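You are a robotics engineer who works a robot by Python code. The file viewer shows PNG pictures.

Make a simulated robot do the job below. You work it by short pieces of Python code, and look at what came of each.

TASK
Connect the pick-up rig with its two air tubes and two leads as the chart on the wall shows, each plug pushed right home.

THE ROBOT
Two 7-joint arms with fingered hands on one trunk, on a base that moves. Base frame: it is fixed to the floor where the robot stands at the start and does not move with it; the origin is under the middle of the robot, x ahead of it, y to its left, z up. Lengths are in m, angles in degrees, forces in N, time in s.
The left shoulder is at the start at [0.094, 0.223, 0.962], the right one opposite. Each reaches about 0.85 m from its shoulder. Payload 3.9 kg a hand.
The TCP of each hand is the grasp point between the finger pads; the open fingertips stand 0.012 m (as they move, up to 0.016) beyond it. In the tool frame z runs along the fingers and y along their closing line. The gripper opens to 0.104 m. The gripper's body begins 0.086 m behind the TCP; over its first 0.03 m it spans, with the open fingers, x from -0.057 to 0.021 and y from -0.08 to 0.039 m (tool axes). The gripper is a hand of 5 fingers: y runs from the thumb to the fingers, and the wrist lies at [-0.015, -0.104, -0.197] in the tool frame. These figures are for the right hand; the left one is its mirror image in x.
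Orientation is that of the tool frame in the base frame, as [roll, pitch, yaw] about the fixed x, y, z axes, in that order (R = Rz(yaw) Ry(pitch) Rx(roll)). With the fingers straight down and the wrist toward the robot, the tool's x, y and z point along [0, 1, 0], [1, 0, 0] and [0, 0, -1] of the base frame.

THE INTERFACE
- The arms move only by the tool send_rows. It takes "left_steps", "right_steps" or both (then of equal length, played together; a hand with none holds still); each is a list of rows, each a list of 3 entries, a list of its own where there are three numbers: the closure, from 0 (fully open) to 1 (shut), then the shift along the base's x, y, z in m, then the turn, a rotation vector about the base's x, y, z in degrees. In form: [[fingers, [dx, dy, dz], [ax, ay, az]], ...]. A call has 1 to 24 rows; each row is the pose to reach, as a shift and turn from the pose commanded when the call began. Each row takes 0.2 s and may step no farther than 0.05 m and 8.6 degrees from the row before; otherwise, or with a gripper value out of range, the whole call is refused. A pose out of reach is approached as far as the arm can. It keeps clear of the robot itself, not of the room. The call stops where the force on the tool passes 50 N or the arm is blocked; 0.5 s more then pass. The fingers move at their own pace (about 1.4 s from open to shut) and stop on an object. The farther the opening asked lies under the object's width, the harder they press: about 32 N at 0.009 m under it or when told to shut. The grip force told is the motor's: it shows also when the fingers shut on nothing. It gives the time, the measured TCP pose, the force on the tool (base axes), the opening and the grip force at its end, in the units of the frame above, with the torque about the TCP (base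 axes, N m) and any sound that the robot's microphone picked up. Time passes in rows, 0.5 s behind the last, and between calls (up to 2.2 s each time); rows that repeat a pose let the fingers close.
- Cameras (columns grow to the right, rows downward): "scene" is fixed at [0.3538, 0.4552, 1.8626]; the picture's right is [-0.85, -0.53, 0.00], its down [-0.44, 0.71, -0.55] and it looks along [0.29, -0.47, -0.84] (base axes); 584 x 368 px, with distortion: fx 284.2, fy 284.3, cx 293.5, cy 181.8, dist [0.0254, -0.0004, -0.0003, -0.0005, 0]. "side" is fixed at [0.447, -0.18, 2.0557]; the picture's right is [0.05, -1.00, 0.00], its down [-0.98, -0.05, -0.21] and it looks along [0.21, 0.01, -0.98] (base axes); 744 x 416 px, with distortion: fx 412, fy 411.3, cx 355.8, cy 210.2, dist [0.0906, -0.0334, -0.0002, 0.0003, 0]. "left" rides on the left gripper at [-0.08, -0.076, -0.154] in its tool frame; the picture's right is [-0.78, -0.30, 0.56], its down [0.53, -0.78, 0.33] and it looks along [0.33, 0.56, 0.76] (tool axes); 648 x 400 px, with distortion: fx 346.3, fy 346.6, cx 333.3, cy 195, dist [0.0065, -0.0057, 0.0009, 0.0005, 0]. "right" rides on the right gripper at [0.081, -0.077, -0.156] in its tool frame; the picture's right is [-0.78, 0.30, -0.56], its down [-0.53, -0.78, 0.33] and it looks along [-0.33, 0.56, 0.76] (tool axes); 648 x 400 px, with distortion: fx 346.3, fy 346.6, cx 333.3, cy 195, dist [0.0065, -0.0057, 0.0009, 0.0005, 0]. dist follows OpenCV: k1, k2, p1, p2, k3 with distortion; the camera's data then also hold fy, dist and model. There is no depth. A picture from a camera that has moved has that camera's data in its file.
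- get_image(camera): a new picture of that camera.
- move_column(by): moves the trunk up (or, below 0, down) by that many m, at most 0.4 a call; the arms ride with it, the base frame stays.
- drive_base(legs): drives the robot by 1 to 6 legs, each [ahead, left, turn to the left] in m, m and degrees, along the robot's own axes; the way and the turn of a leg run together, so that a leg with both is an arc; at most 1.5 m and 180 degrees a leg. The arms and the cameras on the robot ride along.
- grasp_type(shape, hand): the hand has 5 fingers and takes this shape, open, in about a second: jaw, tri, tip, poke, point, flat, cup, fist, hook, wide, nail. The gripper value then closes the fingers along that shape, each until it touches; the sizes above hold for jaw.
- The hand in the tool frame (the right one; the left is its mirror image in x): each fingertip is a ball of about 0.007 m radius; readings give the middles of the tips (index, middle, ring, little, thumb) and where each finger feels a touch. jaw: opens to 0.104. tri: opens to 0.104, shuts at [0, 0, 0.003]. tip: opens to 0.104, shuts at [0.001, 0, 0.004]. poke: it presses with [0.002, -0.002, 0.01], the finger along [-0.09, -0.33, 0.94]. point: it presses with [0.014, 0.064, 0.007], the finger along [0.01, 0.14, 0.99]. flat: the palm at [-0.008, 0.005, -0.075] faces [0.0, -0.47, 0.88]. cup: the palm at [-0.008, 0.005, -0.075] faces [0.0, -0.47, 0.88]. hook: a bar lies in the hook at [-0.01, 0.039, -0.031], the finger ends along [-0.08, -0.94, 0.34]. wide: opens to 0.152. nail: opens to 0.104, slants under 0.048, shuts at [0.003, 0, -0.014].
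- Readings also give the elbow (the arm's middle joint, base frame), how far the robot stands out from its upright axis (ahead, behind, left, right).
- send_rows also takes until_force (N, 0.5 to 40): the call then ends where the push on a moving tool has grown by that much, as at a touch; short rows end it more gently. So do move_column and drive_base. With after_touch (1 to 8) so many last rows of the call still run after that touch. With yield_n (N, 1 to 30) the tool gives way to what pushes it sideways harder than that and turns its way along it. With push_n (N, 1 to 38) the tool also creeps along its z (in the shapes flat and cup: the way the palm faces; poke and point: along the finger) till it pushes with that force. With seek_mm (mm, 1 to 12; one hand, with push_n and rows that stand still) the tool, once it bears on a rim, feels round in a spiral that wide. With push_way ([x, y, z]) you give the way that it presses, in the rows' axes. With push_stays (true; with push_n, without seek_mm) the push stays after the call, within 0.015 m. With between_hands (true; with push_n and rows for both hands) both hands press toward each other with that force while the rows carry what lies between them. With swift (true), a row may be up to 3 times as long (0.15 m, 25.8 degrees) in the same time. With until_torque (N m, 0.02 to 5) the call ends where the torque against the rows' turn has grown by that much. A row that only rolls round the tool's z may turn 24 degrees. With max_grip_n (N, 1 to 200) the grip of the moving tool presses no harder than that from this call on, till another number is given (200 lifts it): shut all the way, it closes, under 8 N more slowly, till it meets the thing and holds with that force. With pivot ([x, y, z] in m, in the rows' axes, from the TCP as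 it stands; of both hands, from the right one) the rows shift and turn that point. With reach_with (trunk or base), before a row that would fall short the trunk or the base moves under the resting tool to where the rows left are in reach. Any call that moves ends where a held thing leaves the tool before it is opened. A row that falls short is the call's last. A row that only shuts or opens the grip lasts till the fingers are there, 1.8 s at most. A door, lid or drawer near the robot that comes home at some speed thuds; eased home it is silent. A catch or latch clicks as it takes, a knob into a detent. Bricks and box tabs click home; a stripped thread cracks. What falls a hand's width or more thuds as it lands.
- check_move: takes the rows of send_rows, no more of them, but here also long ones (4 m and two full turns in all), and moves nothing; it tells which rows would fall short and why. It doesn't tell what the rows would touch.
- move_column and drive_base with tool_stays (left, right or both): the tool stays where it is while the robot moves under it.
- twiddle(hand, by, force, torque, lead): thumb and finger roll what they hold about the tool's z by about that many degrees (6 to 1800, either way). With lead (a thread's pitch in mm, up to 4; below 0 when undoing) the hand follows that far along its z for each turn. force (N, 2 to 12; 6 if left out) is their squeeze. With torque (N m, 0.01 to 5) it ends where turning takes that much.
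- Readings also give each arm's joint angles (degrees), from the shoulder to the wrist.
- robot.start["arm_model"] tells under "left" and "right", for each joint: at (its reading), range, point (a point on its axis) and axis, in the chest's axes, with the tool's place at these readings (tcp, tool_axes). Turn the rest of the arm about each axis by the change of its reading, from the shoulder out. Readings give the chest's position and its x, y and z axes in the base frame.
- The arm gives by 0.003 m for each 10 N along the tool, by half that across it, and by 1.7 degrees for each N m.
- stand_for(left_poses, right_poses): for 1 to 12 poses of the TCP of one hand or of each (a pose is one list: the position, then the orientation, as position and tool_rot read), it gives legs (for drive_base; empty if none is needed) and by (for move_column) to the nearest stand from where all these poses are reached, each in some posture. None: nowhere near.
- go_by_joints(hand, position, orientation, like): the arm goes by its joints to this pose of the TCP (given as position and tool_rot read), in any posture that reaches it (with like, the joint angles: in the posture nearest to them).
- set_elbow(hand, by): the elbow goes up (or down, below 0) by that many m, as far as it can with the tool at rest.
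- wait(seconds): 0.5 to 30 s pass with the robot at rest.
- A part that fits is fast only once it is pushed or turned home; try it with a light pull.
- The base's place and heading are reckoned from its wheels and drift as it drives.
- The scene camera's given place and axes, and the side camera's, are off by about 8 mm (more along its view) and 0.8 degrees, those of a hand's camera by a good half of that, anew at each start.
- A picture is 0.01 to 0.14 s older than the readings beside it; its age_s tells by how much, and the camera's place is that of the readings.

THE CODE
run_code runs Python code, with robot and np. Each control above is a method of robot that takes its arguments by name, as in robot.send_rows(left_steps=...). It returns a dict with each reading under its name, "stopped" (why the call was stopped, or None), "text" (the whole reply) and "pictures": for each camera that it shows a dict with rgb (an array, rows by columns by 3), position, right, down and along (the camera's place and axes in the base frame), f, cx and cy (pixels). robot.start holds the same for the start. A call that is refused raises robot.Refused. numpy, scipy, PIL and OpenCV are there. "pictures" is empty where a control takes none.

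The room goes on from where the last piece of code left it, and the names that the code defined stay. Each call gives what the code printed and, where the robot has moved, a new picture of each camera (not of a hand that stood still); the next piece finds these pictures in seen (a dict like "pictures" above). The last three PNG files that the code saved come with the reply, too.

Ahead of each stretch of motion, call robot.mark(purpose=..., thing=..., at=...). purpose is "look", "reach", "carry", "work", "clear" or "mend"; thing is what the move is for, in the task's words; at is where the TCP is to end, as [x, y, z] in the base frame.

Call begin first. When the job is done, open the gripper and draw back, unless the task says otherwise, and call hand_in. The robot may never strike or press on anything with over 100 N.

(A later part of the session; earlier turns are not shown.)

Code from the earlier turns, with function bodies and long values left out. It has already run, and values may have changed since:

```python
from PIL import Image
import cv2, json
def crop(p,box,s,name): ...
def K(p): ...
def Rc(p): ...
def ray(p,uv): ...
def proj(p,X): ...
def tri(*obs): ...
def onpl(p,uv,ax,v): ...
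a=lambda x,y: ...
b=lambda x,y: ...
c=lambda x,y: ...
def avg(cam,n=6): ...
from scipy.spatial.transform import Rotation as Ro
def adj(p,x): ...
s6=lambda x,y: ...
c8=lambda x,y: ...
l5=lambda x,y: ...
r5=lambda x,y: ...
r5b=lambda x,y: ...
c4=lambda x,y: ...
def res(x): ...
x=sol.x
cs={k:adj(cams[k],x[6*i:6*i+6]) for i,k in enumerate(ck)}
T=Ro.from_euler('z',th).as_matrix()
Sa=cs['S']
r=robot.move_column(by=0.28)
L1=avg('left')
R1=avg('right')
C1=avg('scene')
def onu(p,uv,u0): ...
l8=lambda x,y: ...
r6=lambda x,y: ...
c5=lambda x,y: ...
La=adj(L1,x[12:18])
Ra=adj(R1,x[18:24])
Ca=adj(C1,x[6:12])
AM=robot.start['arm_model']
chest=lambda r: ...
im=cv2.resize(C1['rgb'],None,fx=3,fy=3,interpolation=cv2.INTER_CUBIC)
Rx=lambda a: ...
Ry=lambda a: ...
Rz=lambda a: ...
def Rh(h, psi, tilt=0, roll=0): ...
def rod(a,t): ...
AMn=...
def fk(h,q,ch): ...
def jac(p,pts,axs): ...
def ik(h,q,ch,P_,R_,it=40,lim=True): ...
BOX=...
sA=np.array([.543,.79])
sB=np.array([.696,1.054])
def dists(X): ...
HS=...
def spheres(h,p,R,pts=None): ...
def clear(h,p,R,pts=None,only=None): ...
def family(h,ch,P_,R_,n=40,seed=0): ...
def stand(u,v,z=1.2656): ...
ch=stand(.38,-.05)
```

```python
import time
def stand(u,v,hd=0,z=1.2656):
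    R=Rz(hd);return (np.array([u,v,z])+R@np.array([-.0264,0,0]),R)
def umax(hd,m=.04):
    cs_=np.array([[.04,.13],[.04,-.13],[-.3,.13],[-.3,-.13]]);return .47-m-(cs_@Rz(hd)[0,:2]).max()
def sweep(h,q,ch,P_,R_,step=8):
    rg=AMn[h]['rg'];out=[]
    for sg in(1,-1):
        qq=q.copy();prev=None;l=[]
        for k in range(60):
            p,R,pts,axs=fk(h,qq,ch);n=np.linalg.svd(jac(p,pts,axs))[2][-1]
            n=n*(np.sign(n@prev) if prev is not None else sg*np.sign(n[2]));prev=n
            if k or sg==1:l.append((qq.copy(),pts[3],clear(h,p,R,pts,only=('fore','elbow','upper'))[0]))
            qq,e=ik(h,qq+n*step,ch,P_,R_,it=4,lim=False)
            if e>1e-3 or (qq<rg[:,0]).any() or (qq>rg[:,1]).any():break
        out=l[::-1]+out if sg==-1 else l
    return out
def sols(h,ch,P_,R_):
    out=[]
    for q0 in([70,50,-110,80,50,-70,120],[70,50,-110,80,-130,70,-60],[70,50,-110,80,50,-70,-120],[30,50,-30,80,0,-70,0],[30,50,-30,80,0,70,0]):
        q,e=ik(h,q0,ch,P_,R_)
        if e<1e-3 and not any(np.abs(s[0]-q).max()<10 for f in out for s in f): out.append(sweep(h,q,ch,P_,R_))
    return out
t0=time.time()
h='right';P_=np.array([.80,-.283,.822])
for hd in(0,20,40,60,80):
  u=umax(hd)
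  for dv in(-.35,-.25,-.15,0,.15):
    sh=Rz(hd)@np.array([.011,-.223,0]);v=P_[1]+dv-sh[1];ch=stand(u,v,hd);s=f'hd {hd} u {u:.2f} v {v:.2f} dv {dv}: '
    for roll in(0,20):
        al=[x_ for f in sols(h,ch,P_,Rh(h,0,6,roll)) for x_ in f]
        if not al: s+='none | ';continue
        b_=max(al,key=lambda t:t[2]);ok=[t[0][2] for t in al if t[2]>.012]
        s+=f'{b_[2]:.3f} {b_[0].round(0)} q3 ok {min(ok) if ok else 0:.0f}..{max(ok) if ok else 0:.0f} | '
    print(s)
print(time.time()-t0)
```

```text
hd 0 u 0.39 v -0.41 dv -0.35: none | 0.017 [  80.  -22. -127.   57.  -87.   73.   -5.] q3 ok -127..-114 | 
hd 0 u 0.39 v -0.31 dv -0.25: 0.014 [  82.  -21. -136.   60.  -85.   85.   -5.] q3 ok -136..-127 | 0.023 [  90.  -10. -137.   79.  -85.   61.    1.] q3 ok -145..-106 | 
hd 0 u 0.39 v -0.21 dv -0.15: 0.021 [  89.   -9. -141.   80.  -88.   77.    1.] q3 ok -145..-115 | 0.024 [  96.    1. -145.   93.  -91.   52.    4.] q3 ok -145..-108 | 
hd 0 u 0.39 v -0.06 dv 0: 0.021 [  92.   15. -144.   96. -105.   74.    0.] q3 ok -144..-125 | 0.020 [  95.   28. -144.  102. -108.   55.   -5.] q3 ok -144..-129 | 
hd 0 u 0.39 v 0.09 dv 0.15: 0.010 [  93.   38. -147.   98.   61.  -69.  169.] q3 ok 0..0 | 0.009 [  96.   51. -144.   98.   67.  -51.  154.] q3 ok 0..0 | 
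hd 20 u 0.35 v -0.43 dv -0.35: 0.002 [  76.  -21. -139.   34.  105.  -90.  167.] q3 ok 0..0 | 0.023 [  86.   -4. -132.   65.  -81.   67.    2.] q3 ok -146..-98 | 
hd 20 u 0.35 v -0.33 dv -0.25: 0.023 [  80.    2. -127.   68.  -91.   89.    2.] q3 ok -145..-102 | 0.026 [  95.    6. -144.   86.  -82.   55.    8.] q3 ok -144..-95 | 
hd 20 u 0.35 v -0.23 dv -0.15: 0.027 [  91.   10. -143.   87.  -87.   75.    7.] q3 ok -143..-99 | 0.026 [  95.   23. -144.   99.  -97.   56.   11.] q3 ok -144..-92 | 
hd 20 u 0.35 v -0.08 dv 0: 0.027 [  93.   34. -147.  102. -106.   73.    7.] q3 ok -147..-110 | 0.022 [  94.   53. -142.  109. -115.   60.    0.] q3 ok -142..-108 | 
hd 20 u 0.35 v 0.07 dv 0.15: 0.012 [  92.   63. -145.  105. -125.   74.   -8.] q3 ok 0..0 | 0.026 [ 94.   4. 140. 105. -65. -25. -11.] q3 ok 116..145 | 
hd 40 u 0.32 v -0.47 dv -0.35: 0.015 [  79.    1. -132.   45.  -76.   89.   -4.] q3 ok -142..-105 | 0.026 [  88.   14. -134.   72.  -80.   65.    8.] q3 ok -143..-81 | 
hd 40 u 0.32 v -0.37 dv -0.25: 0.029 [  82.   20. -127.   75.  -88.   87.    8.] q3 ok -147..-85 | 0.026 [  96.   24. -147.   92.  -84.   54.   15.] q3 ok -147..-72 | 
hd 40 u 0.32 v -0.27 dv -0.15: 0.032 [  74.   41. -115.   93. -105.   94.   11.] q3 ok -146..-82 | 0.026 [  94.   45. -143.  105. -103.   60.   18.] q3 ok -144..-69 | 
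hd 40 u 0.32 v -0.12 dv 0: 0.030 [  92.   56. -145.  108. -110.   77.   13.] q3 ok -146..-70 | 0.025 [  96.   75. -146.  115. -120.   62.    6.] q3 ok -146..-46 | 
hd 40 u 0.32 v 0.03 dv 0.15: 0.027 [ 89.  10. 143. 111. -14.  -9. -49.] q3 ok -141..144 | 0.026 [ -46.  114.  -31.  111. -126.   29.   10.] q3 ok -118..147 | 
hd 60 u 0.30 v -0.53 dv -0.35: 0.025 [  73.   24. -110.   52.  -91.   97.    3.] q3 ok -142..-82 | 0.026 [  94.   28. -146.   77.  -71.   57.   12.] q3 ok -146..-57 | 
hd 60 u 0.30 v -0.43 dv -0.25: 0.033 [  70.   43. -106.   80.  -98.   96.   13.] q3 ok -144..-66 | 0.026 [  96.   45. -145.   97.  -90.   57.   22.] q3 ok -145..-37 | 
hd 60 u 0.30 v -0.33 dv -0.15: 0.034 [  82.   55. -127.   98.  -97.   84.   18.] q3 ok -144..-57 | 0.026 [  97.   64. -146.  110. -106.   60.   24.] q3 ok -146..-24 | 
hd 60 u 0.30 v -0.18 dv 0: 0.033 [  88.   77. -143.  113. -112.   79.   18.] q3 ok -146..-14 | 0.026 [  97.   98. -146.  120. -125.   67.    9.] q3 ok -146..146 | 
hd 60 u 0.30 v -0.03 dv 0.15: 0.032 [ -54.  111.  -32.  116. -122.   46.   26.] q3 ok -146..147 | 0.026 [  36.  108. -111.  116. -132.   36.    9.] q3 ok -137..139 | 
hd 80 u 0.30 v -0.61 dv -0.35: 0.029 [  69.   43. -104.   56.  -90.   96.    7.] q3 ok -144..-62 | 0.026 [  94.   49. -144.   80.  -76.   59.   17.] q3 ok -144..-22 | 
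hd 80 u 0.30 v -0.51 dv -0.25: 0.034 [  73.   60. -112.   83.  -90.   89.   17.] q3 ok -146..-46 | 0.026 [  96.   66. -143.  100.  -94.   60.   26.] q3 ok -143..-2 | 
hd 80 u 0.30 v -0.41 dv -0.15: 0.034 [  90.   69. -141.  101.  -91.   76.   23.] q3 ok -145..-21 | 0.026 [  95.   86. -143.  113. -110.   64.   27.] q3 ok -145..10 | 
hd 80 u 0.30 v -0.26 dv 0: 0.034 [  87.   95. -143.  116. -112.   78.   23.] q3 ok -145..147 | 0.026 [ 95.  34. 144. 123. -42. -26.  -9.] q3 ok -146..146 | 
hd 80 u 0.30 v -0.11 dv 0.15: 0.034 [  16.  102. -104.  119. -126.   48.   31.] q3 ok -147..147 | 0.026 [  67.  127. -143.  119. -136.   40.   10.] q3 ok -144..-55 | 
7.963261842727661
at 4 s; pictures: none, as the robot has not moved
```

```python
print('leg',T.T@tri((cs['C'],c4(442,385)),(Ra,(274,352)))[0],T.T@onpl(cs['C'],c4(442,385),2,0),T.T@onpl(Ra,(274,352),2,0))
print('strut',T.T@tri((cs['C'],c8(432,903)),(cs['L'],l5(1190,237)))[0],T.T@onpl(cs['C'],c8(500,935),2,.796))
for uv in[c4(405,880),c4(440,775),c4(510,710),c4(580,695),c4(660,705)]: print('base',onpl(cs['C'],uv,2,.2),onpl(cs['C'],uv,2,.3))
for uv in[(243,390),(262,360),(290,341),(320,335)]: print('baseS',onpl(cs['S'],uv,2,.2),onpl(cs['S'],uv,2,.3))
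poses=[('gL',[.787,.0825,.797],(90,6,0)),('yL',[.904,.069,.797],(90,6,-6)),('wR',[.7025,.057,.797],(-90,6,0)),('bR',[.531,.0075,.797],(-90,10,0)),('bL',[.531,.357,.797],(90,6,0)),('tL',[.76,.08,.797],(90,6,0)),('tR',[.68,-.64,.797],(90,6,0)),('tRf',[.71,-.58,.797],(-90,6,0))]+[(n,[.80,v,.822],(0,6,10)) for n,v in[('PA',-.127),('VI',-.233),('VC',-.333),('LA',-.425),('LS',-.48),('D',-.727)]]
for hd,v in[(45,.0),(45,-.1),(60,-.05),(60,-.15),(75,-.1),(75,-.2)]:
    u=umax(hd);ch=stand(u,v,hd);print('== hd',hd,round(u,3),v)
    for n,P_,o in poses:
        P_=np.array(P_);R_=Rh('right',*o)
        al=[x_ for f in sols('right',ch,P_,R_) for x_ in f if x_[0][5]>0]
        if not al: print('  ',n,'none');continue
        b_=max(al,key=lambda t:t[2]);ok=sorted(round(t[0][2]) for t in al if t[2]>.015)
        print('  ',n,clear('right',P_,R_),f'{b_[2]:.3f}',b_[0].round(0),'q3 ok',(ok[0],max([k for k in ok if k<90],default=None)) if ok else None)
```

```text
] [0.2619 0.0607 0.3   ]
baseS [ 0.2819 -0.0513  0.2   ] [ 0.2905 -0.0583  0.3   ]
== hd 45 0.31 0.0
   gL (0.029, 'hand', 'table') 0.010 [  85.   39. -143.  110. -154.   68.  -25.] q3 ok None
   yL (0.009, 'hand', 'wall') 0.056 [  86.   44. -144.   95. -157.   56.  -33.] q3 ok (-144, -104)
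   wR (-0.003, 'hand', 'cradle') 0.095 [  89.   34. -146.   84.  -32.   51.   55.] q3 ok (-146, -77)
   bR (-0.001, 'cam', 'sheet') 0.020 [  85.   30. -147.  113.  -61.   28.   94.] q3 ok (-147, -147)
   bL (0.029, 'hand', 'table') 0.172 [  78.  -23. -135.   67. -113.   76.  -27.] q3 ok (-135, -93)
   tL (0.029, 'hand', 'table') 0.004 [  84.   37. -143.  113. -155.   72.  -22.] q3 ok None
   tR (0.029, 'hand', 'table') 0.154 [ 106.  141. -147.   43.  -10.   45.   89.] q3 ok (-147, 85)
   tRf (0.029, 'hand', 'table') 0.047 [  38.   84. -147.   50.  -12.   60.  -33.] q3 ok (-147, -13)
   PA (-0.002, 'hand', 'pump') 0.028 [  94.   66. -145.  113. -114.   70.   14.] q3 ok (-145, -51)
   VI (-0.002, 'hand', 'valve') 0.022 [  93.   89. -144.  115. -126.   72.   -0.] q3 ok (-144, -3)
   VC (0.001, 'hand', 'valve') 0.028 [ -58.  120.  -31.  111. -132.   29.   26.] q3 ok (-116, -31)
   LA (-0.002, 'hand', 'lifter') 0.028 [ -61.  118.  -43.  103. -156.   16.   47.] q3 ok (-113, -43)
   LS (-0.001, 'hand', 'lifter') 0.026 [ -52.  110.  -53.   95. -155.   12.   38.] q3 ok (-114, -51)
   D (0.002, 'hand', 'ctl') 0.045 [ -51.   66.  -14.   16.  -44.   36. -132.] q3 ok (-141, 86)
== hd 45 0.31 -0.1
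   gL (0.029, 'hand', 'table') 0.008 [  88.   21. -144.   95. -138.   62.  -26.] q3 ok None
   yL (0.009, 'hand', 'wall') 0.050 [  87.   26. -147.   81. -141.   52.  -34.] q3 ok (-147, -84)
   wR (-0.003, 'hand', 'cradle') 0.078 [  86.   18. -147.   66.  -18.   58.   53.] q3 ok (-147, -86)
   bR (-0.001, 'cam', 'sheet') 0.017 [  88.   14. -145.   98.  -35.   32.   80.] q3 ok (-145, -145)
   bL none
   tL (0.029, 'hand', 'table') 0.005 [  87.   19. -144.   99. -139.   65.  -23.] q3 ok None
   tR (0.029, 'hand', 'table') 0.168 [  94.  146. -146.   78.   -1.   21.   83.] q3 ok (-146, 86)
   tRf (0.029, 'hand', 'table') 0.063 [  51.   95. -129.   75.  -51.   58.   -1.] q3 ok (-147, -33)
   PA (-0.002, 'hand', 'pump') 0.028 [  94.   46. -144.  104.  -99.   67.   18.] q3 ok (-144, -64)
   VI (-0.002, 'hand', 'valve') 0.028 [  94.   67. -146.  113. -114.   70.   13.] q3 ok (-146, -45)
   VC (0.001, 'hand', 'valve') 0.022 [  93.   89. -144.  115. -126.   72.   -0.] q3 ok (-144, -3)
   LA (-0.002, 'hand', 'lifter') 0.028 [ -57.  120.  -30.  112. -130.   31.   24.] q3 ok (-115, -30)
   LS (-0.001, 'hand', 'lifter') 0.028 [ -58.  119.  -39.  108. -140.   22.   31.] q3 ok (-109, -37)
   D (0.002, 'hand', 'ctl') 0.117 [  56.  101. -147.   66.  -63.   12.  -82.] q3 ok (-147, -62)
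== hd 60 0.297 -0.05
   gL (0.029, 'hand', 'table') 0.018 [  85.   50. -144.  112. -153.   70.  -20.] q3 ok (-144, -144)
   yL (0.009, 'hand', 'wall') 0.063 [  86.   56. -146.   98. -157.   59.  -29.] q3 ok (-146, -98)
   wR (-0.003, 'hand', 'cradle') 0.082 [  61.   59. -101.   88.  -64.   64.   75.] q3 ok (-144, -54)
   bR (-0.001, 'cam', 'sheet') 0.025 [  83.   42. -145.  115.  -65.   25.  100.] q3 ok (-145, -141)
   bL (0.029, 'hand', 'table') 0.172 [  84.  -17. -144.   66. -100.   69.  -24.] q3 ok (-144, -25)
   tL (0.029, 'hand', 'table') 0.013 [  84.   47. -144.  115. -153.   74.  -17.] q3 ok None
   tR (0.029, 'hand', 'table') 0.148 [-66.  13.  69.  46. -55.  53. 104.] q3 ok (69, 88)
   tRf (0.029, 'hand', 'table') 0.063 [   8.   78. -147.   56.   30.   58.  -53.] q3 ok (-147, -50)
   PA (-0.002, 'hand', 'pump') 0.028 [  90.   82. -141.  116. -116.   73.   17.] q3 ok (-141, -5)
   VI (-0.002, 'hand', 'valve') 0.028 [  14.   98.  -77.  119. -124.   60.   13.] q3 ok (-147, -26)
   VC (0.001, 'hand', 'valve') 0.028 [  -1.  105.  -82.  115. -133.   39.   19.] q3 ok (-137, -42)
   LA (-0.002, 'hand', 'lifter') 0.028 [  -4.  105.  -95.  106. -148.   23.   30.] q3 ok (-138, -71)
   LS (-0.001, 'hand', 'lifter') 0.027 [   9.  104. -113.   99. -156.   16.   35.] q3 ok (-141, -106)
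   D (0.002, 'hand', 'ctl') 0.064 [ 107.  135. -147.   31.  -80.   37. -119.] q3 ok (-147, -56)
== hd 60 0.297 -0.15
   gL (0.029, 'hand', 'table') 0.013 [  88.   33. -145.   97. -137.   63.  -22.] q3 ok None
   yL (0.009, 'hand', 'wall') 0.056 [  85.   41. -143.   84. -143.   56.  -34.] q3 ok (-143, -77)
   wR (-0.003, 'hand', 'cradle') 0.086 [  86.   33. -143.   70.  -22.   55.   56.] q3 ok (-143, -73)
   bR (-0.001, 'cam', 'sheet') 0.023 [  88.   26. -146.  100.  -32.   29.   81.] q3 ok (-146, -143)
   bL none
   tL (0.029, 'hand', 'table') 0.011 [  88.   31. -145.  101. -137.   66.  -19.] q3 ok None
   tR (0.029, 'hand', 'table') 0.168 [-65.  -2.  69.  79. -76.  42. 127.] q3 ok (69, 87)
   tRf (0.029, 'hand', 'table') 0.063 [  46.   97. -147.   79.  -22.   45.  -17.] q3 ok (-147, -48)
   PA (-0.002, 'hand', 'pump') 0.028 [  95.   60. -147.  108. -100.   67.   22.] q3 ok (-147, -35)
   VI (-0.002, 'hand', 'valve') 0.028 [  90.   83. -142.  116. -117.   73.   16.] q3 ok (-142, -1)
   VC (0.001, 'hand', 'valve') 0.028 [  14.   98.  -77.  119. -124.   60.   13.] q3 ok (-147, -26)
   LA (-0.002, 'hand', 'lifter') 0.028 [  -1.  105.  -81.  115. -132.   40.   18.] q3 ok (-137, -41)
   LS (-0.001, 'hand', 'lifter') 0.028 [  -1.  106.  -90.  111. -139.   31.   22.] q3 ok (-136, -53)
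   D (0.002, 'hand', 'ctl') 0.096 [-56.  87. -76.  70.  93.  20. 158.] q3 ok (-147, -70)
== hd 75 0.294 -0.1
   gL (0.029, 'hand', 'table') 0.025 [  85.   62. -146.  114. -153.   71.  -15.] q3 ok (-146, -129)
   yL (0.009, 'hand', 'wall') 0.063 [  38.   77.  -88.  101. -163.   66.  -42.] q3 ok (-142, -70)
   wR (-0.003, 'hand', 'cradle') 0.075 [ 24.  70. -59.  92. -71.  67.  80.] q3 ok (-146, -24)
   bR (-0.001, 'cam', 'sheet') 0.036 [  83.   53. -146.  117.  -65.   20.  103.] q3 ok (-146, -132)
   bL (0.029, 'hand', 'table') 0.172 [  85.   -5. -145.   66.  -97.   68.  -22.] q3 ok (-145, -6)
   tL (0.029, 'hand', 'table') 0.021 [  83.   58. -146.  117. -153.   75.  -11.] q3 ok (-146, -140)
   tR (0.029, 'hand', 'table') 0.142 [-65.  -2.  79.  44. -58.  55. 103.] q3 ok (79, 89)
   tRf (0.029, 'hand', 'table') 0.063 [-48.  72. -91.  59.  32.  56. -56.] q3 ok (-146, -67)
   PA (-0.002, 'hand', 'pump') 0.028 [  95.   99. -147.  119. -118.   74.   19.] q3 ok (-147, -19)
   VI (-0.002, 'hand', 'valve') 0.028 [  74.  112. -137.  121. -128.   64.   13.] q3 ok (-146, -37)
   VC (0.001, 'hand', 'valve') 0.028 [  54.  115. -137.  117. -136.   43.   17.] q3 ok (-143, -66)
   LA (-0.002, 'hand', 'lifter') 0.028 [  46.  112. -147.  108. -152.   25.   33.] q3 ok (-147, -141)
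   LS none
   D (0.002, 'hand', 'ctl') 0.039 [ -64.   53.  -82.   33.   75.   34. -170.] q3 ok (-119, -82)
== hd 75 0.294 -0.2
   gL (0.029, 'hand', 'table') 0.018 [  89.   46. -147.  100. -137.   64.  -19.] q3 ok (-147, -147)
   yL (0.009, 'hand', 'wall') 0.061 [  86.   55. -144.   88. -143.   58.  -29.] q3 ok (-144, -59)
   wR (-0.003, 'hand', 'cradle') 0.094 [  87.   47. -146.   74.  -19.   51.   56.] q3 ok (-146, -50)
   bR (-0.001, 'cam', 'sheet') 0.027 [  87.   39. -145.  102.  -33.   26.   84.] q3 ok (-145, -139)
   bL none
   tL (0.029, 'hand', 'table') 0.016 [  88.   43. -146.  103. -137.   67.  -15.] q3 ok (-146, -146)
   tR (0.029, 'hand', 'table') 0.168 [-66. -17.  74.  79. -72.  41. 123.] q3 ok (74, 88)
   tRf (0.029, 'hand', 'table') 0.063 [  13.   83. -147.   81.   37.   46.  -57.] q3 ok (-147, -59)
   PA (-0.002, 'hand', 'pump') 0.028 [  93.   78. -143.  111. -104.   71.   25.] q3 ok (-143, -6)
   VI (-0.002, 'hand', 'valve') 0.028 [  95.  100. -147.  119. -119.   75.   19.] q3 ok (-147, -20)
   VC (0.001, 'hand', 'valve') 0.028 [  74.  112. -137.  121. -128.   64.   13.] q3 ok (-146, -37)
   LA (-0.002, 'hand', 'lifter') 0.028 [  54.  114. -136.  118. -135.   44.   17.] q3 ok (-143, -60)
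   LS (-0.001, 'hand', 'lifter') 0.028 [  49.  114. -141.  113. -142.   34.   22.] q3 ok (-145, -109)
   D none
at 4 s; pictures: none, as the robot has not moved
```

```python
print('leg',T.T@tri((cs['C'],c4(442,385)),(Ra,(274,352)))[0],T.T@onpl(cs['C'],c4(442,385),2,0),T.T@onpl(Ra,(274,352),2,0))
print('strut',T.T@tri((cs['C'],c8(432,903)),(cs['L'],l5(1190,237)))[0],T.T@onpl(cs['C'],c8(500,935),2,.796))
for uv in[c4(405,880),c4(440,775),c4(510,710),c4(580,695),c4(660,705)]: print('base',onpl(cs['C'],uv,2,.25))
r0=robot.start
for h in('left','right'):
    q=np.array(r0[h+'_joint angles']);c0=chest(r0);c1=chest(r);p0,Rr0,_,_=fk(h,q,c0);p1,Rr1,_,_=fk(h,r[h+'_joint angles'],c1)
    for t in np.linspace(0,1,21):
        q,e=ik(h,q,(c0[0]*(1-t)+c1[0]*t,Ry(17.3*(1-t))),p0*(1-t)+p1*t,Rr1)
    print(q.round(1),r[h+'_joint angles'])
crop(R1,(200,280,440,400),5,'a.png')
rr=robot.check_move(right_steps=[[0,[.2,.1,-.45],[0,0,-90]]]);print(rr['text'],rr.keys())
rr=robot.check_move(right_steps=[[0,[.2,.1,-.45],[0,0,-179]]]);print(rr['text'])
```

```text
leg [ 0.5162 -0.7979 -0.0757] [ 0.5055 -0.7474  0.    ] [ 0.5132 -0.7663  0.    ]
strut [ 0.7169 -0.1213  0.8006] [ 0.6758 -0.1229  0.796 ]
base [0.2516 0.1392 0.25  ]
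base [ 0.2678 -0.0006  0.25  ]
base [ 0.2216 -0.1297  0.25  ]
base [ 0.1466 -0.2005  0.25  ]
base [ 0.0471 -0.2463  0.25  ]
[ 117.7   37.6  -68.3   75.    78.2 -103.4   34.3] [106.1, 31.2, -45.4, 74.9, 61.2, -115.2, 29.7]
[ 121.5   39.7  -72.9  104.2   89.4 -104.3   64.1] [110.0, 35.3, -57.0, 104.2, 81.3, -115.3, 63.1]
right hand would fall short: row 1 (row 1: the arm is stretched; short by 0.04 m and 7.0 degrees; the last pose is in reach with the trunk moved by -0.15 m; with reach_with the robot looks for a place from which the rows are in reach)
right fingertips at the last pose, as now bent (base frame): [[0.616, -0.105, 0.906], [0.599, -0.106, 0.905], [0.582, -0.106, 0.909], [0.567, -0.104, 0.928], [0.61, 0.012, 0.907]] dict_keys(['stopped', 'text', 'right hand would fall short', 'right fingertips at the last pose, as now bent (base frame)', 'pictures'])
right hand would fall short: row 1 (row 1: joint 6 at its end (1 is at the shoulder); short by 0.156 m and 55.0 degrees; no clear posture reaches the last pose from here; it does with the base 0.1 m ahead and 0.0 to the left and the trunk moved by -0.3; with reach_with the robot looks for a place from which the rows are in reach)
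right fingertips at the last pose, as now bent (base frame): [[0.552, -0.054, 0.906], [0.551, -0.037, 0.905], [0.551, -0.02, 0.909], [0.553, -0.005, 0.928], [0.669, -0.047, 0.907]]
at 4 s; pictures: scene, side, a.png
```

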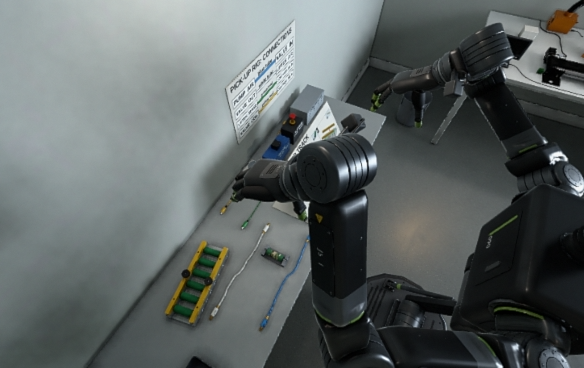

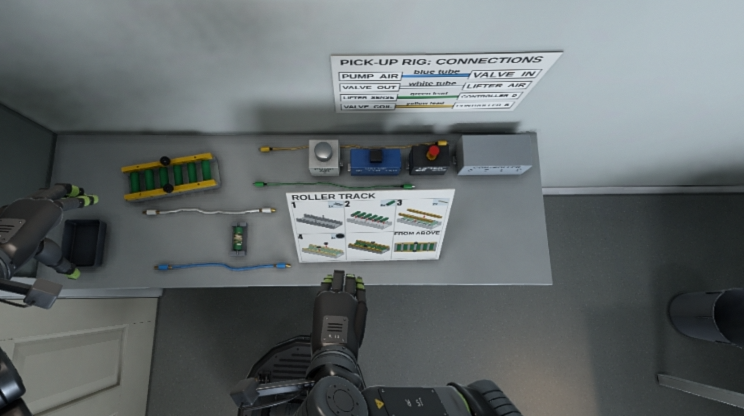

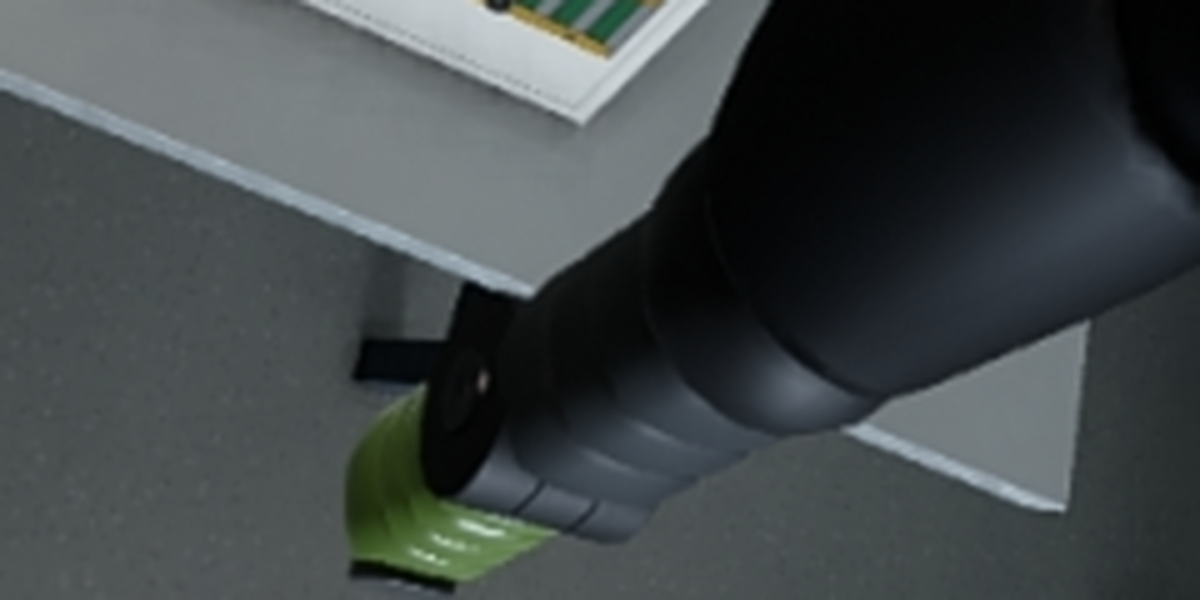

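```python
def show(n,hd,v,P_,o,u=None,k=7,flip=True):
    u=umax(hd) if u is None else u;ch=stand(u,v,hd);P_=np.array(P_);R_=Rh('right',*o);print('==',n,'hd',hd,'u',round(u,3),'v',v)
    for f in sols('right',ch,P_,R_):
        if flip and np.mean([x_[0][5] for x_ in f])<0: continue
        for i in sorted(set(np.linspace(0,len(f)-1,k).round().astype(int))): print('   ',f[i][0].round(0),f[i][1].round(2),f[i][2])
        print('   -')
show('gL',60,.18,[.787,.0825,.797],(90,6,0),k=5)
show('gL',75,.10,[.787,.0825,.797],(90,6,0),k=5)
show('gL',75,.0,[.787,.0825,.797],(90,6,0),k=5)
show('gL',60,.18,[.787,.0825,.797],(90,6,0),u=.2,k=5)
show('VO',60,-.15,[.80,-.283,.822],(0,6,10))
show('VO',75,-.2,[.80,-.283,.822],(0,6,10))
show('LS',60,-.35,[.80,-.48,.822],(0,6,10),k=5)
```

```text
== gL hd 60 u 0.297 v 0.18
== gL hd 75 u 0.294 v 0.1
== gL hd 75 u 0.294 v 0.0
== gL hd 60 u 0.2 v 0.18
== VO hd 60 u 0.297 v -0.15
    [  91.   94. -143.  118. -123.   74.   11.] [ 0.77 -0.42  1.25] 0.027
    [  62.   93. -116.  118. -122.   72.   12.] [ 0.78 -0.42  1.26] 0.028
    [  33.   92.  -88.  118. -122.   70.   13.] [ 0.78 -0.41  1.26] 0.028
    [   5.   93.  -60.  118. -121.   69.   13.] [ 0.79 -0.41  1.26] 0.028
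    [ -24.   94.  -33.  118. -121.   67.   15.] [ 0.79 -0.4   1.27] 0.028
    [ -52.  106.  -14.  118. -117.   56.   22.] [ 0.81 -0.34  1.3 ] 0.028
    [ -66.  129.  -18.  118. -116.   33.   38.] [ 0.82 -0.22  1.33] 0.028
   -
== VO hd 75 u 0.294 v -0.2
    [  93.  111. -146.  121. -126.   76.   12.] [ 0.78 -0.43  1.24] 0.028
    [  64.  102. -125.  121. -122.   65.   20.] [ 0.81 -0.38  1.28] 0.028
    [  40.  100. -105.  121. -121.   60.   23.] [ 0.82 -0.36  1.29] 0.028
    [  10.  100.  -79.  121. -120.   55.   26.] [ 0.83 -0.33  1.3 ] 0.028
    [ -20.  103.  -54.  121. -119.   49.   31.] [ 0.83 -0.3   1.31] 0.028
    [ -44.  109.  -37.  121. -119.   41.   37.] [ 0.84 -0.25  1.32] 0.028
    [ -66.  124.  -29.  121. -127.   24.   57.] [ 0.82 -0.16  1.32] 0.028
   -
== LS hd 60 u 0.297 v -0.35
    [  91.   93. -143.  118. -123.   74.   11.] [ 0.78 -0.62  1.25] 0.027
    [  45.   92.  -99.  118. -122.   71.   13.] [ 0.78 -0.61  1.26] 0.028
    [   5.   92.  -60.  118. -121.   70.   13.] [ 0.79 -0.61  1.26] 0.028
    [ -36.   96.  -22.  118. -120.   66.   16.] [ 0.79 -0.59  1.27] 0.028
    [ -65.  128.  -17.  118. -115.   34.   37.] [ 0.82 -0.42  1.33] 0.028
   -
at 4 s; pictures: none, as the robot has not moved
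```

```python
def Rof(r,h): return Ro.from_euler('xyz',r[h+'_tool_rot'],degrees=True).as_matrix()
LOG=[]
def rep(r,h='right'):
    LOG.append({k:v for k,v in r.items() if k!='pictures'})
    print('t',r['time'],'stopped',r['stopped'],'| pos',r[h+'_position'],'T',(T.T@np.array(r[h+'_position'])).round(4),'rot',r[h+'_tool_rot'],'F',r[h+'_force'],'w',r[h+'_grip_width'],r[h+'_finger_force'],'q',r[h+'_joint angles'],'el',r[h+'_elbow'],'chest',r['chest position'])
    ex=[k for k in r if k not in robot.start and k!='pictures']
    for k in ex: print('   ',k,':',r[k])
robot.mark(purpose='clear',thing='left hand, out of the way',at=[0.27,0.30,0.82])
d=np.array([.27,.30,.82])-np.array(r['left_position'])
ra=robot.send_rows(left_steps=[[0,list(d*t),[0,0,0]] for t in np.linspace(0,1,16)[1:]])
rep(ra,'left')
h='left';q=np.array(r[h+'_joint angles']);c1=chest(r);p0,Rr0,_,_=fk(h,q,c1)
for t in np.linspace(0,1,31): q,e=ik(h,q,c1,p0+d*t,Rr0)
print('minnorm',q.round(1))
for s_ in sweep(h,np.array(ra['left_joint angles']),chest(ra),p0+d,Rr0,step=12): print(s_[0].round(0),s_[1].round(2))
```

```text
t 7.7 stopped None | pos [0.2682, 0.297, 0.8185] T [0.2868 0.2791 0.8185] rot [179.9, 0.2, 90.0] F [0.0, 0.4, -0.4] w 0.1038 0.1 q [30.3, 77.3, -88.6, 129.4, -7.1, -52.1, 94.1] el [0.0541, 0.5411, 1.1883] chest [-0.0294, 0.0025, 1.2667]
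    left joints allow a turn about the tool's z of : [40.0, -100.0]
minnorm [  7.6  76.5 -63.4 129.9  -4.5 -52.   86.5]
[  76.   71. -140.  130.  -11.  -55.  111.] [0.12 0.53 1.22]
[  69.   73. -132.  130.  -10.  -54.  107.] [0.1  0.53 1.22]
[  62.   75. -123.  130.   -9.  -54.  103.] [0.09 0.54 1.21]
[  54.   76. -115.  130.   -8.  -54.  101.] [0.08 0.54 1.2 ]
[  46.   77. -106.  130.   -8.  -53.   98.] [0.07 0.54 1.2 ]
[ 39.  77. -97. 130.  -7. -53.  96.] [0.06 0.54 1.19]
[ 30.  77. -89. 129.  -7. -52.  94.] [0.05 0.54 1.19]
[ 23.  77. -80. 130.  -5. -53.  91.] [0.05 0.54 1.18]
[ 15.  76. -71. 130.  -5. -52.  88.] [0.04 0.54 1.18]
[  7.  76. -62. 130.  -4. -52.  86.] [0.03 0.54 1.17]
[ -0.  74. -54. 130.  -3. -52.  82.] [0.02 0.54 1.16]
[ -8.  73. -45. 130.  -2. -52.  79.] [0.01 0.53 1.15]
[-14.  70. -37. 130.  -0. -52.  74.] [-0.01  0.53  1.14]
[-20.  67. -29. 130.   1. -52.  69.] [-0.02  0.52  1.13]
[-25.  63. -22. 130.   3. -52.  62.] [-0.04  0.51  1.12]
[-29.  57. -16. 130.   6. -53.  55.] [-0.06  0.5   1.1 ]
[-31.  51. -10. 130.   8. -54.  47.] [-0.08  0.48  1.08]
[-33.  45.  -6. 130.  10. -55.  38.] [-0.1   0.46  1.06]
[-33.  38.  -2. 130.  12. -56.  30.] [-0.12  0.43  1.04]
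[-33.  31.   2. 130.  14. -58.  21.] [-0.13  0.4   1.02]
[-33.  24.   6. 130.  16. -60.  13.] [-0.13  0.36  1.  ]
[-31.  17.  10. 130.  17. -62.   4.] [-0.14  0.33  0.99]
[-30.  10.  13. 130.  18. -64.  -4.] [-0.14  0.29  0.98]
[-28.   3.  17. 130.  18. -67. -13.] [-0.13  0.25  0.97]
[-26.  -4.  22. 130.  18. -69. -21.] [-0.12  0.21  0.96]
[-23. -11.  26. 130.  18. -72. -29.] [-0.1   0.17  0.96]
[-19. -17.  31. 130.  17. -74. -36.] [-0.08  0.14  0.96]
[-15. -23.  37. 130.  16. -76. -44.] [-0.05  0.11  0.97]
at 8 s; pictures: scene, left, side
```

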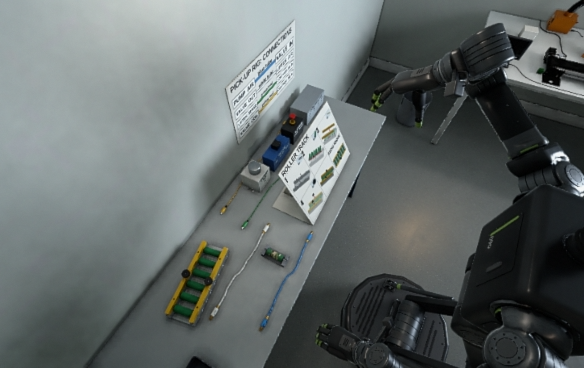

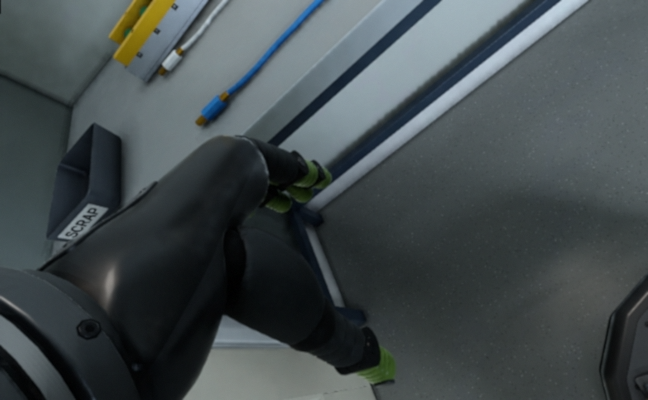

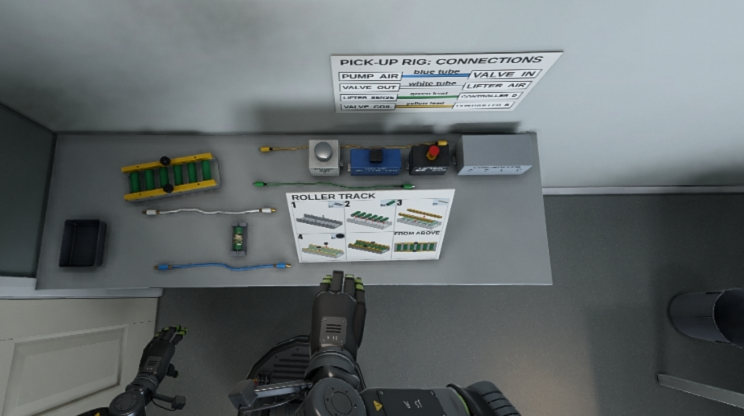

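```python
def fam(ch,P_,R_,step=8):
    for q0 in([80,50,-135,105,-150,70,-20],[60,80,-120,110,-130,60,0],[85,35,-140,90,-60,50,60]):
        q,e=ik('right',q0,ch,P_,R_,it=60)
        if e<1e-3 and q[5]>0: return sweep('right',q,ch,P_,R_,step)
    return []
P_=np.array([.787,.0825,.797])
for hd,v in[(45,0),(45,.06),(45,.12),(60,-.05),(60,.0),(60,.06),(60,.12),(75,-.1),(75,-.04),(75,.02),(75,.08)]:
    s=f'hd {hd} v {v}: '
    for o in[(90,6,0),(90,3,5),(85,3,5)]:
        f=fam(stand(umax(hd),v,hd),P_,Rh('right',*o))
        if not f: s+='none | ';continue
        s+=f'{f[0][0].round(0)} {f[0][2]} .. q3 {f[-1][0][2]:.0f} q5 {f[-1][0][4]:.0f} {f[-1][2]} | '
    print(s)
# which elbow rule fits the moves so far?
def simq(h,q,path,gain,qn,W=np.ones(7),sub=2):
    q=np.array(q,float);rg=AMn[h]['rg']
    for ch_,p_,R_ in path:
        for _ in range(sub):
            q,e=ik(h,q,ch_,p_,R_);p,R,pts,axs=fk(h,q,ch_);n=np.linalg.svd(jac(p,pts,axs))[2][-1]
            q=np.clip(q+n*(n@(W*(qn-q)))*gain,rg[:,0],rg[:,1])
        q,e=ik(h,q,ch_,p_,R_)
    return q
rg=AMn['left']['rg'];mid=rg.mean(1);Wr=(120/((rg[:,1]-rg[:,0])/2))**2
for nm_,qn,W in[('mid',mid,np.ones(7)),('midW',mid,Wr),('start',np.array(AM['left']['at']),np.ones(7)),('zero',np.zeros(7),np.ones(7))]:
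  for g in(.01,.05,.3):
    out=[]
    for h in('left','right'):
        q=np.array(r0[h+'_joint angles']);c0=chest(r0);c1=chest(r);p0,Rr0,_,_=fk(h,q,c0);p1,Rr1,_,_=fk(h,r[h+'_joint angles'],c1)
        out.append(simq(h,q,[((c0[0]*(1-t)+c1[0]*t,Ry(17.3*(1-t))),p0*(1-t)+p1*t,Rr1) for t in np.linspace(0,1,18)],g,qn,W)[2])
    q=np.array(r['left_joint angles']);p0,Rr0,_,_=fk('left',q,c1)
    out.append(simq('left',q,[(c1,p0+d*t,Rr0) for t in np.linspace(0,1,16)],g,qn,W)[2])
    print(nm_,g,np.round(out),'true -45 -57 -89')
```

```text
hd 45 v 0: [  85.   39. -143.  110. -154.   68.  -26.] 0.01 .. q3 -99 q5 -164 -0.014 | [  90.   36. -147.  108. -146.   61.  -29.] 0.028 .. q3 -69 q5 -163 -0.014 | [  89.   36. -146.  107. -142.   63.  -27.] 0.033 .. q3 -68 q5 -162 -0.018 | 
hd 45 v 0.06: [  82.   51. -142.  116. -164.   69.  -28.] 0.007 .. q3 -142 q5 -164 0.007 | [  88.   48. -147.  114. -155.   63.  -31.] 0.026 .. q3 -73 q5 -163 -0.016 | [  87.   48. -145.  114. -152.   65.  -29.] 0.03 .. q3 -65 q5 -164 -0.018 | 
hd 45 v 0.12: none | [  85.   61. -147.  118. -164.   62.  -36.] 0.02 .. q3 -141 q5 -164 0.015 | [  85.   60. -145.  118. -161.   65.  -33.] 0.025 .. q3 -93 q5 -164 -0.012 | 
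hd 60 v -0.05: [  85.   50. -144.  112. -153.   70.  -20.] 0.018 .. q3 -87 q5 -164 -0.006 | [  87.   51. -144.  110. -146.   64.  -28.] 0.031 .. q3 -51 q5 -163 -0.003 | [  87.   50. -142.  109. -143.   66.  -25.] 0.036 .. q3 -50 q5 -163 -0.003 | 
hd 60 v 0.0: [  81.   59. -143.  117. -162.   72.  -22.] 0.017 .. q3 -126 q5 -164 0.006 | [  84.   61. -142.  116. -154.   67.  -29.] 0.03 .. q3 -54 q5 -163 -0.005 | [  87.   57. -146.  115. -150.   67.  -23.] 0.038 .. q3 -47 q5 -163 -0.007 | 
hd 60 v 0.06: none | [  84.   70. -147.  121. -163.   66.  -29.] 0.029 .. q3 -124 q5 -164 0.018 | [  83.   69. -146.  120. -160.   68.  -26.] 0.034 .. q3 -63 q5 -164 0.001 | 
hd 60 v 0.12: none | none | none | 
hd 75 v -0.1: [  85.   61. -146.  114. -153.   71.  -15.] 0.026 .. q3 -64 q5 -164 0.001 | [  88.   63. -146.  113. -147.   66.  -23.] 0.038 .. q3 -29 q5 -163 0.004 | [  87.   63. -144.  112. -143.   67.  -20.] 0.042 .. q3 -28 q5 -163 0.002 | 
hd 75 v -0.04: [  80.   71. -145.  120. -163.   73.  -15.] 0.027 .. q3 -139 q5 -164 0.024 | [  83.   74. -145.  119. -156.   68.  -24.] 0.038 .. q3 -27 q5 -163 0.007 | [  82.   73. -143.  119. -153.   69.  -21.] 0.043 .. q3 -20 q5 -163 0.001 | 
hd 75 v 0.02: none | none | [  80.   82. -147.  123. -163.   69.  -20.] 0.044 .. q3 -48 q5 -164 0.029 | 
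hd 75 v 0.08: none | none | none | 
mid 0.01 [-55. -62. -57.] true -45 -57 -89
mid 0.05 [-46. -57. -41.] true -45 -57 -89
mid 0.3 [-46. -57. -19.] true -45 -57 -89
midW 0.01 [-62. -69. -64.] true -45 -57 -89
midW 0.05 [-52. -61. -61.] true -45 -57 -89
midW 0.3 [-47. -58. -50.] true -45 -57 -89
start 0.01 [-68. -71. -75.] true -45 -57 -89
start 0.05 [ -68.  -68. -103.] true -45 -57 -89
start 0.3 [ -68.  -66. -115.] true -45 -57 -89
zero 0.01 [-49. -57. -43.] true -45 -57 -89
zero 0.05 [-46. -57.  -1.] true -45 -57 -89
zero 0.3 [-46. -57.  10.] true -45 -57 -89
at 8 s; pictures: none, as the robot has not moved
```

```python
S2=avg('side');Sb=adj(S2,x[:6]);h='right';p=np.array(ra['right_position']);R=Rof(ra,h)
def ov(p_,box,s,pts,name,lines=()):
    im=np.array(Image.fromarray(p_['rgb']).crop(box).resize((int((box[2]-box[0])*s),int((box[3]-box[1])*s)),Image.LANCZOS))
    f=lambda X:tuple(((proj(p_,X)[0]+.5-box[:2])*s).round().astype(int).tolist())
    for X in pts: cv2.circle(im,f(X),3,(255,0,0),-1)
    for A,B in lines: cv2.line(im,f(A),f(B),(255,0,255),1)
    Image.fromarray(im).save(name)
tips=np.array(ra['right_fingertips'])
ov(Sb,(295,260,385,380),9,[p+R@t for t in tips]+[p+R@np.array([.024,.07,-.04]),p+R@np.array([-.058,.07,-.04]),p+R@np.array([.024,.04,-.07])],'a.png')
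Rr=adj(avg('right'),x[18:24])
ov(Rr,(240,110,500,400),4,[p+R@t for t in tips],'b.png')
```

```text
at 8 s; pictures: a.png, b.png
```

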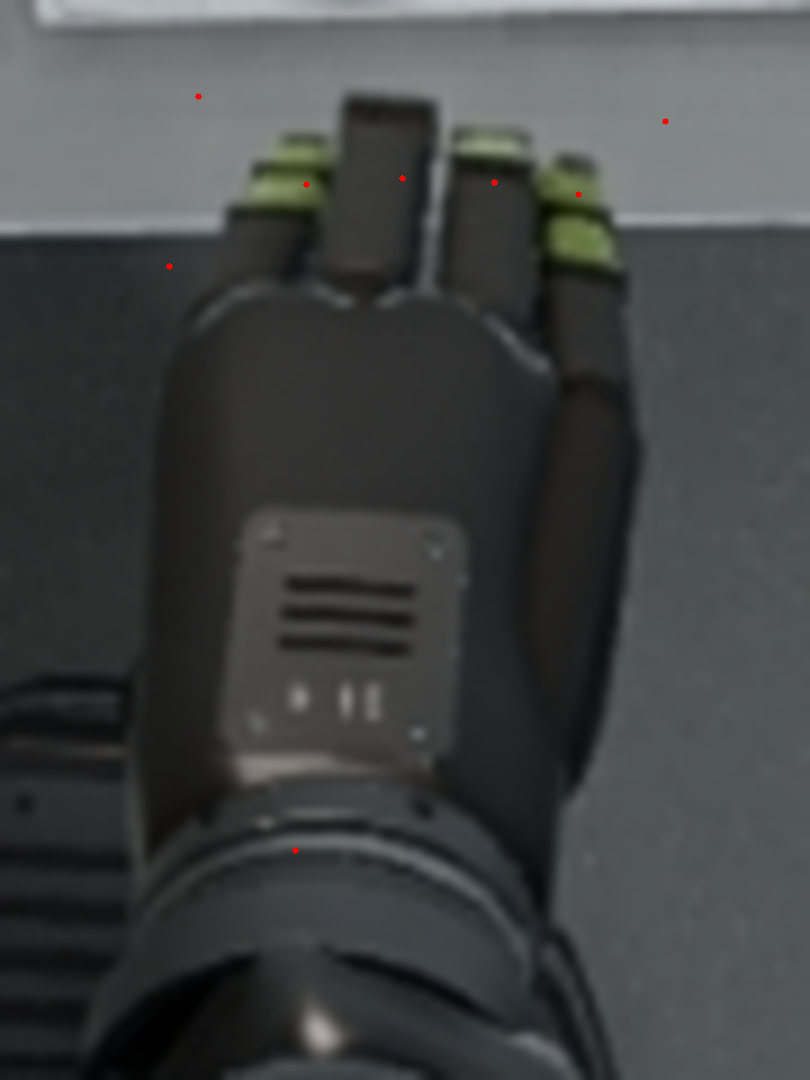

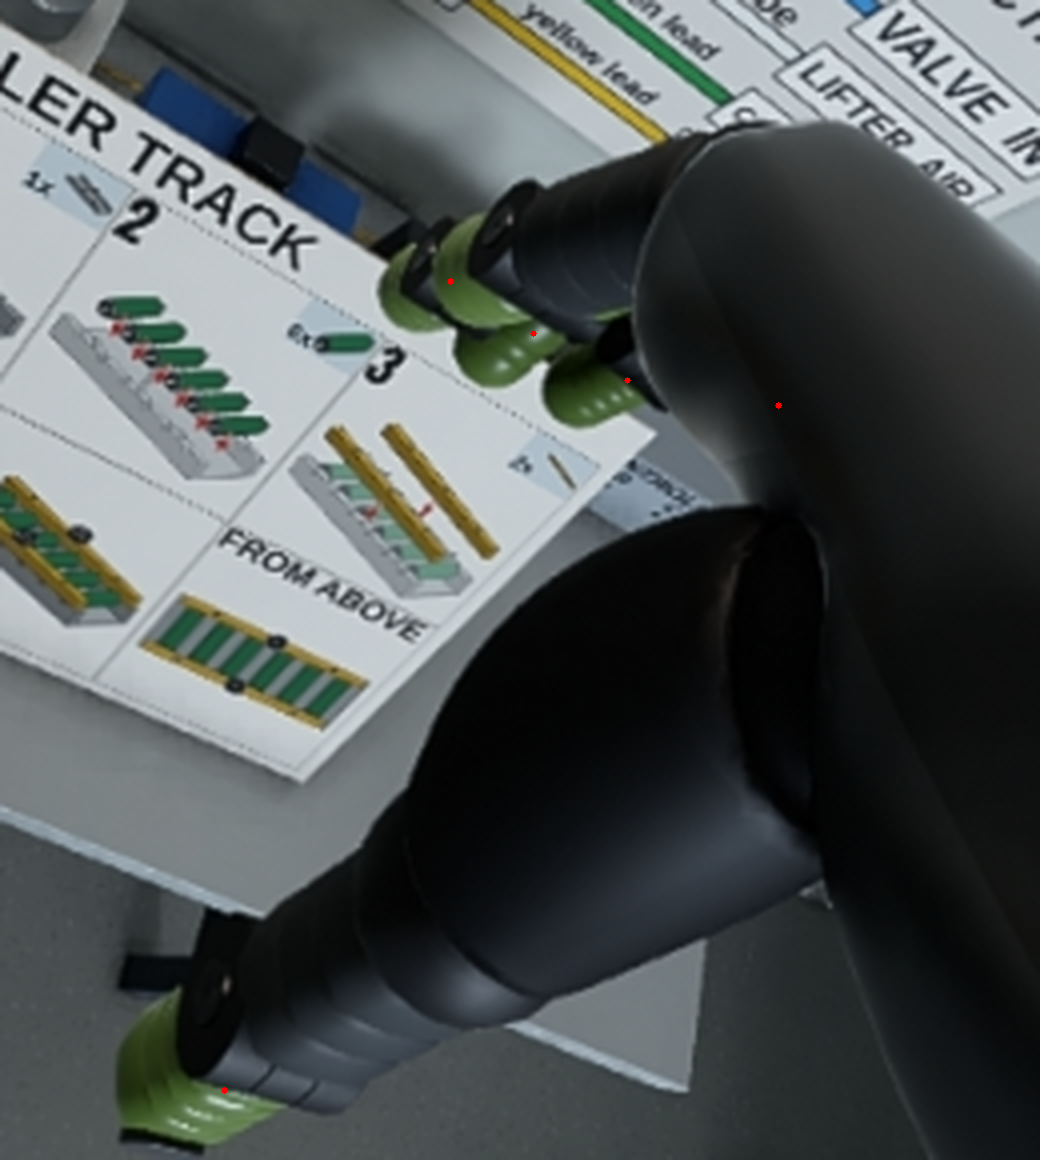

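```python
from scipy.spatial.transform import Slerp
HD=68;UC,VC=.295,-.07
ch=stand(UC,VC,HD);Pg=np.array([.787,.0825-.004,.797]);Rg=Rh('right',90,4,0)
f=fam(ch,Pg,Rg)
for s_ in f: print(s_[0].round(0),s_[1].round(2),s_[2])
q=min(f,key=lambda s_:abs(s_[0][2]+138))[0].copy()
for z in np.linspace(.797,1.11,9):
    q,e=ik('right',q,ch,np.r_[Pg[:2],z],Rg);p,R,pts,axs=fk('right',q,ch);print(round(z,3),q.round(0),pts[3].round(2),clear('right',p,R,pts),round(e,4))
qh=q.copy()
ph,Rhv,pts,_=fk('right',qh,chest(ra));print(ph,Ro.from_matrix(Rhv).as_euler('xyz',degrees=True))
q0=np.array(ra['right_joint angles'])
for t in np.linspace(0,1,9):
    p,R,pts,_=fk('right',q0+(qh-q0)*t,chest(ra));l=np.array(ra['right_position'])*(1-t)+ph*t;print(p.round(2),np.linalg.norm(p-l).round(2),pts[3].round(2))
```

```text
[  85.   56. -146.  114. -152.   71.  -19.] [ 0.82 -0.07  1.23] 0.025
[  82.   59. -141.  114. -153.   73.  -22.] [ 0.83 -0.08  1.22] 0.021
[  78.   61. -135.  114. -154.   74.  -25.] [ 0.83 -0.1   1.22] 0.018
[  73.   63. -129.  114. -155.   76.  -28.] [ 0.83 -0.11  1.21] 0.015
[  69.   64. -123.  114. -156.   77.  -30.] [ 0.83 -0.12  1.2 ] 0.012
[  64.   65. -118.  114. -157.   78.  -33.] [ 0.83 -0.13  1.19] 0.01
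[  60.   66. -112.  114. -158.   79.  -35.] [ 0.82 -0.14  1.18] 0.008
[  55.   67. -106.  114. -158.   79.  -37.] [ 0.82 -0.15  1.18] 0.006
[  50.   67. -100.  114. -159.   80.  -39.] [ 0.82 -0.15  1.17] 0.005
[  45.   68.  -94.  114. -160.   81.  -41.] [ 0.82 -0.16  1.16] 0.003
[  40.   68.  -88.  114. -161.   81.  -43.] [ 0.81 -0.17  1.16] 0.001
[  35.   68.  -82.  114. -162.   82.  -45.] [ 0.81 -0.17  1.15] -0.0
[  30.   67.  -76.  114. -163.   83.  -47.] [ 0.81 -0.18  1.14] -0.001
[  26.   67.  -70.  114. -164.   83.  -49.] [ 0.8  -0.19  1.14] -0.003
0.797 [  82.   59. -141.  114. -153.   73.  -22.] [ 0.83 -0.08  1.22] (0.021, 'fore', 'sheet') 0.0001
0.836 [  88.   63. -141.  120. -151.   76.  -27.] [ 0.83 -0.11  1.25] (0.025, 'fore', 'sheet') 0.0
0.875 [  95.   68. -141.  125. -148.   80.  -32.] [ 0.83 -0.13  1.26] (0.038, 'fore', 'sheet') 0.0
0.914 [ 102.   72. -140.  130. -144.   83.  -38.] [ 0.83 -0.16  1.27] (0.059, 'fore', 'sheet') 0.0
0.954 [ 109.   77. -138.  134. -139.   88.  -44.] [ 0.83 -0.18  1.28] (0.063, 'elbow', 'wall') 0.0
0.993 [ 115.   80. -136.  136. -134.   92.  -50.] [ 0.83 -0.2   1.28] (0.066, 'elbow', 'wall') 0.0
1.032 [ 121.   82. -132.  138. -128.   97.  -55.] [ 0.83 -0.21  1.28] (0.068, 'elbow', 'wall') 0.0
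1.071 [ 126.   83. -128.  139. -122.  102.  -59.] [ 0.83 -0.22  1.29] (0.07, 'elbow', 'wall') 0.0
1.11 [ 131.   83. -124.  138. -116.  107.  -63.] [ 0.82 -0.22  1.29] (0.07, 'elbow', 'wall') 0.0
[ 0.3188 -0.3982  1.111 ] [179.9798  -3.9268  22.0028]
[ 0.41 -0.14  1.36] 0.0 [ 0.26 -0.4   1.37]
[ 0.5  -0.15  1.42] 0.14 [ 0.24 -0.42  1.37]
[ 0.53 -0.15  1.51] 0.26 [ 0.22 -0.45  1.37]
[ 0.49 -0.11  1.56] 0.34 [ 0.19 -0.47  1.37]
[ 0.43 -0.07  1.52] 0.35 [ 0.17 -0.49  1.36]
[ 0.39 -0.05  1.39] 0.31 [ 0.14 -0.51  1.35]
[ 0.37 -0.12  1.24] 0.23 [ 0.11 -0.52  1.34]
[ 0.36 -0.25  1.14] 0.12 [ 0.08 -0.54  1.32]
[ 0.32 -0.4   1.11] 0.0 [ 0.06 -0.54  1.3 ]
at 8 s; pictures: none, as the robot has not moved
```

```python
robot.mark(purpose='reach',thing='green lead',at=[float(v) for v in ph.round(3)])
r=robot.grasp_type(shape='tri',hand='right');print(r['right_fingertips'],r['right_grip_width'])
try:
    r=robot.go_by_joints(hand='right',position=[float(v) for v in ph],orientation=[float(v) for v in Ro.from_matrix(Rhv).as_euler('xyz',degrees=True)],like=[float(v) for v in qh]);rep(r)
except robot.Refused as e: print('refused',e)
```

```text
[[0.0093, 0.0583, 0.0023], [-0.0086, 0.0596, 0.0032], [-0.025, -0.0075, -0.0525], [-0.0372, -0.0094, -0.0564], [0.0002, -0.0584, 0.0017]] 0.1021
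t 14.2 stopped None | pos [0.3181, -0.3984, 1.1113] T [ 0.2917 -0.4181  1.1113] rot [-180.0, -4.0, 21.9] F [-0.4, -0.8, -0.1] w 0.1021 0.0 q [125.7, 83.2, -116.8, 138.3, -115.3, 108.3, -62.9] el [0.0607, -0.5468, 1.2891] chest [-0.0303, 0.0016, 1.2631]
at 14 s; pictures: scene, right, side
```

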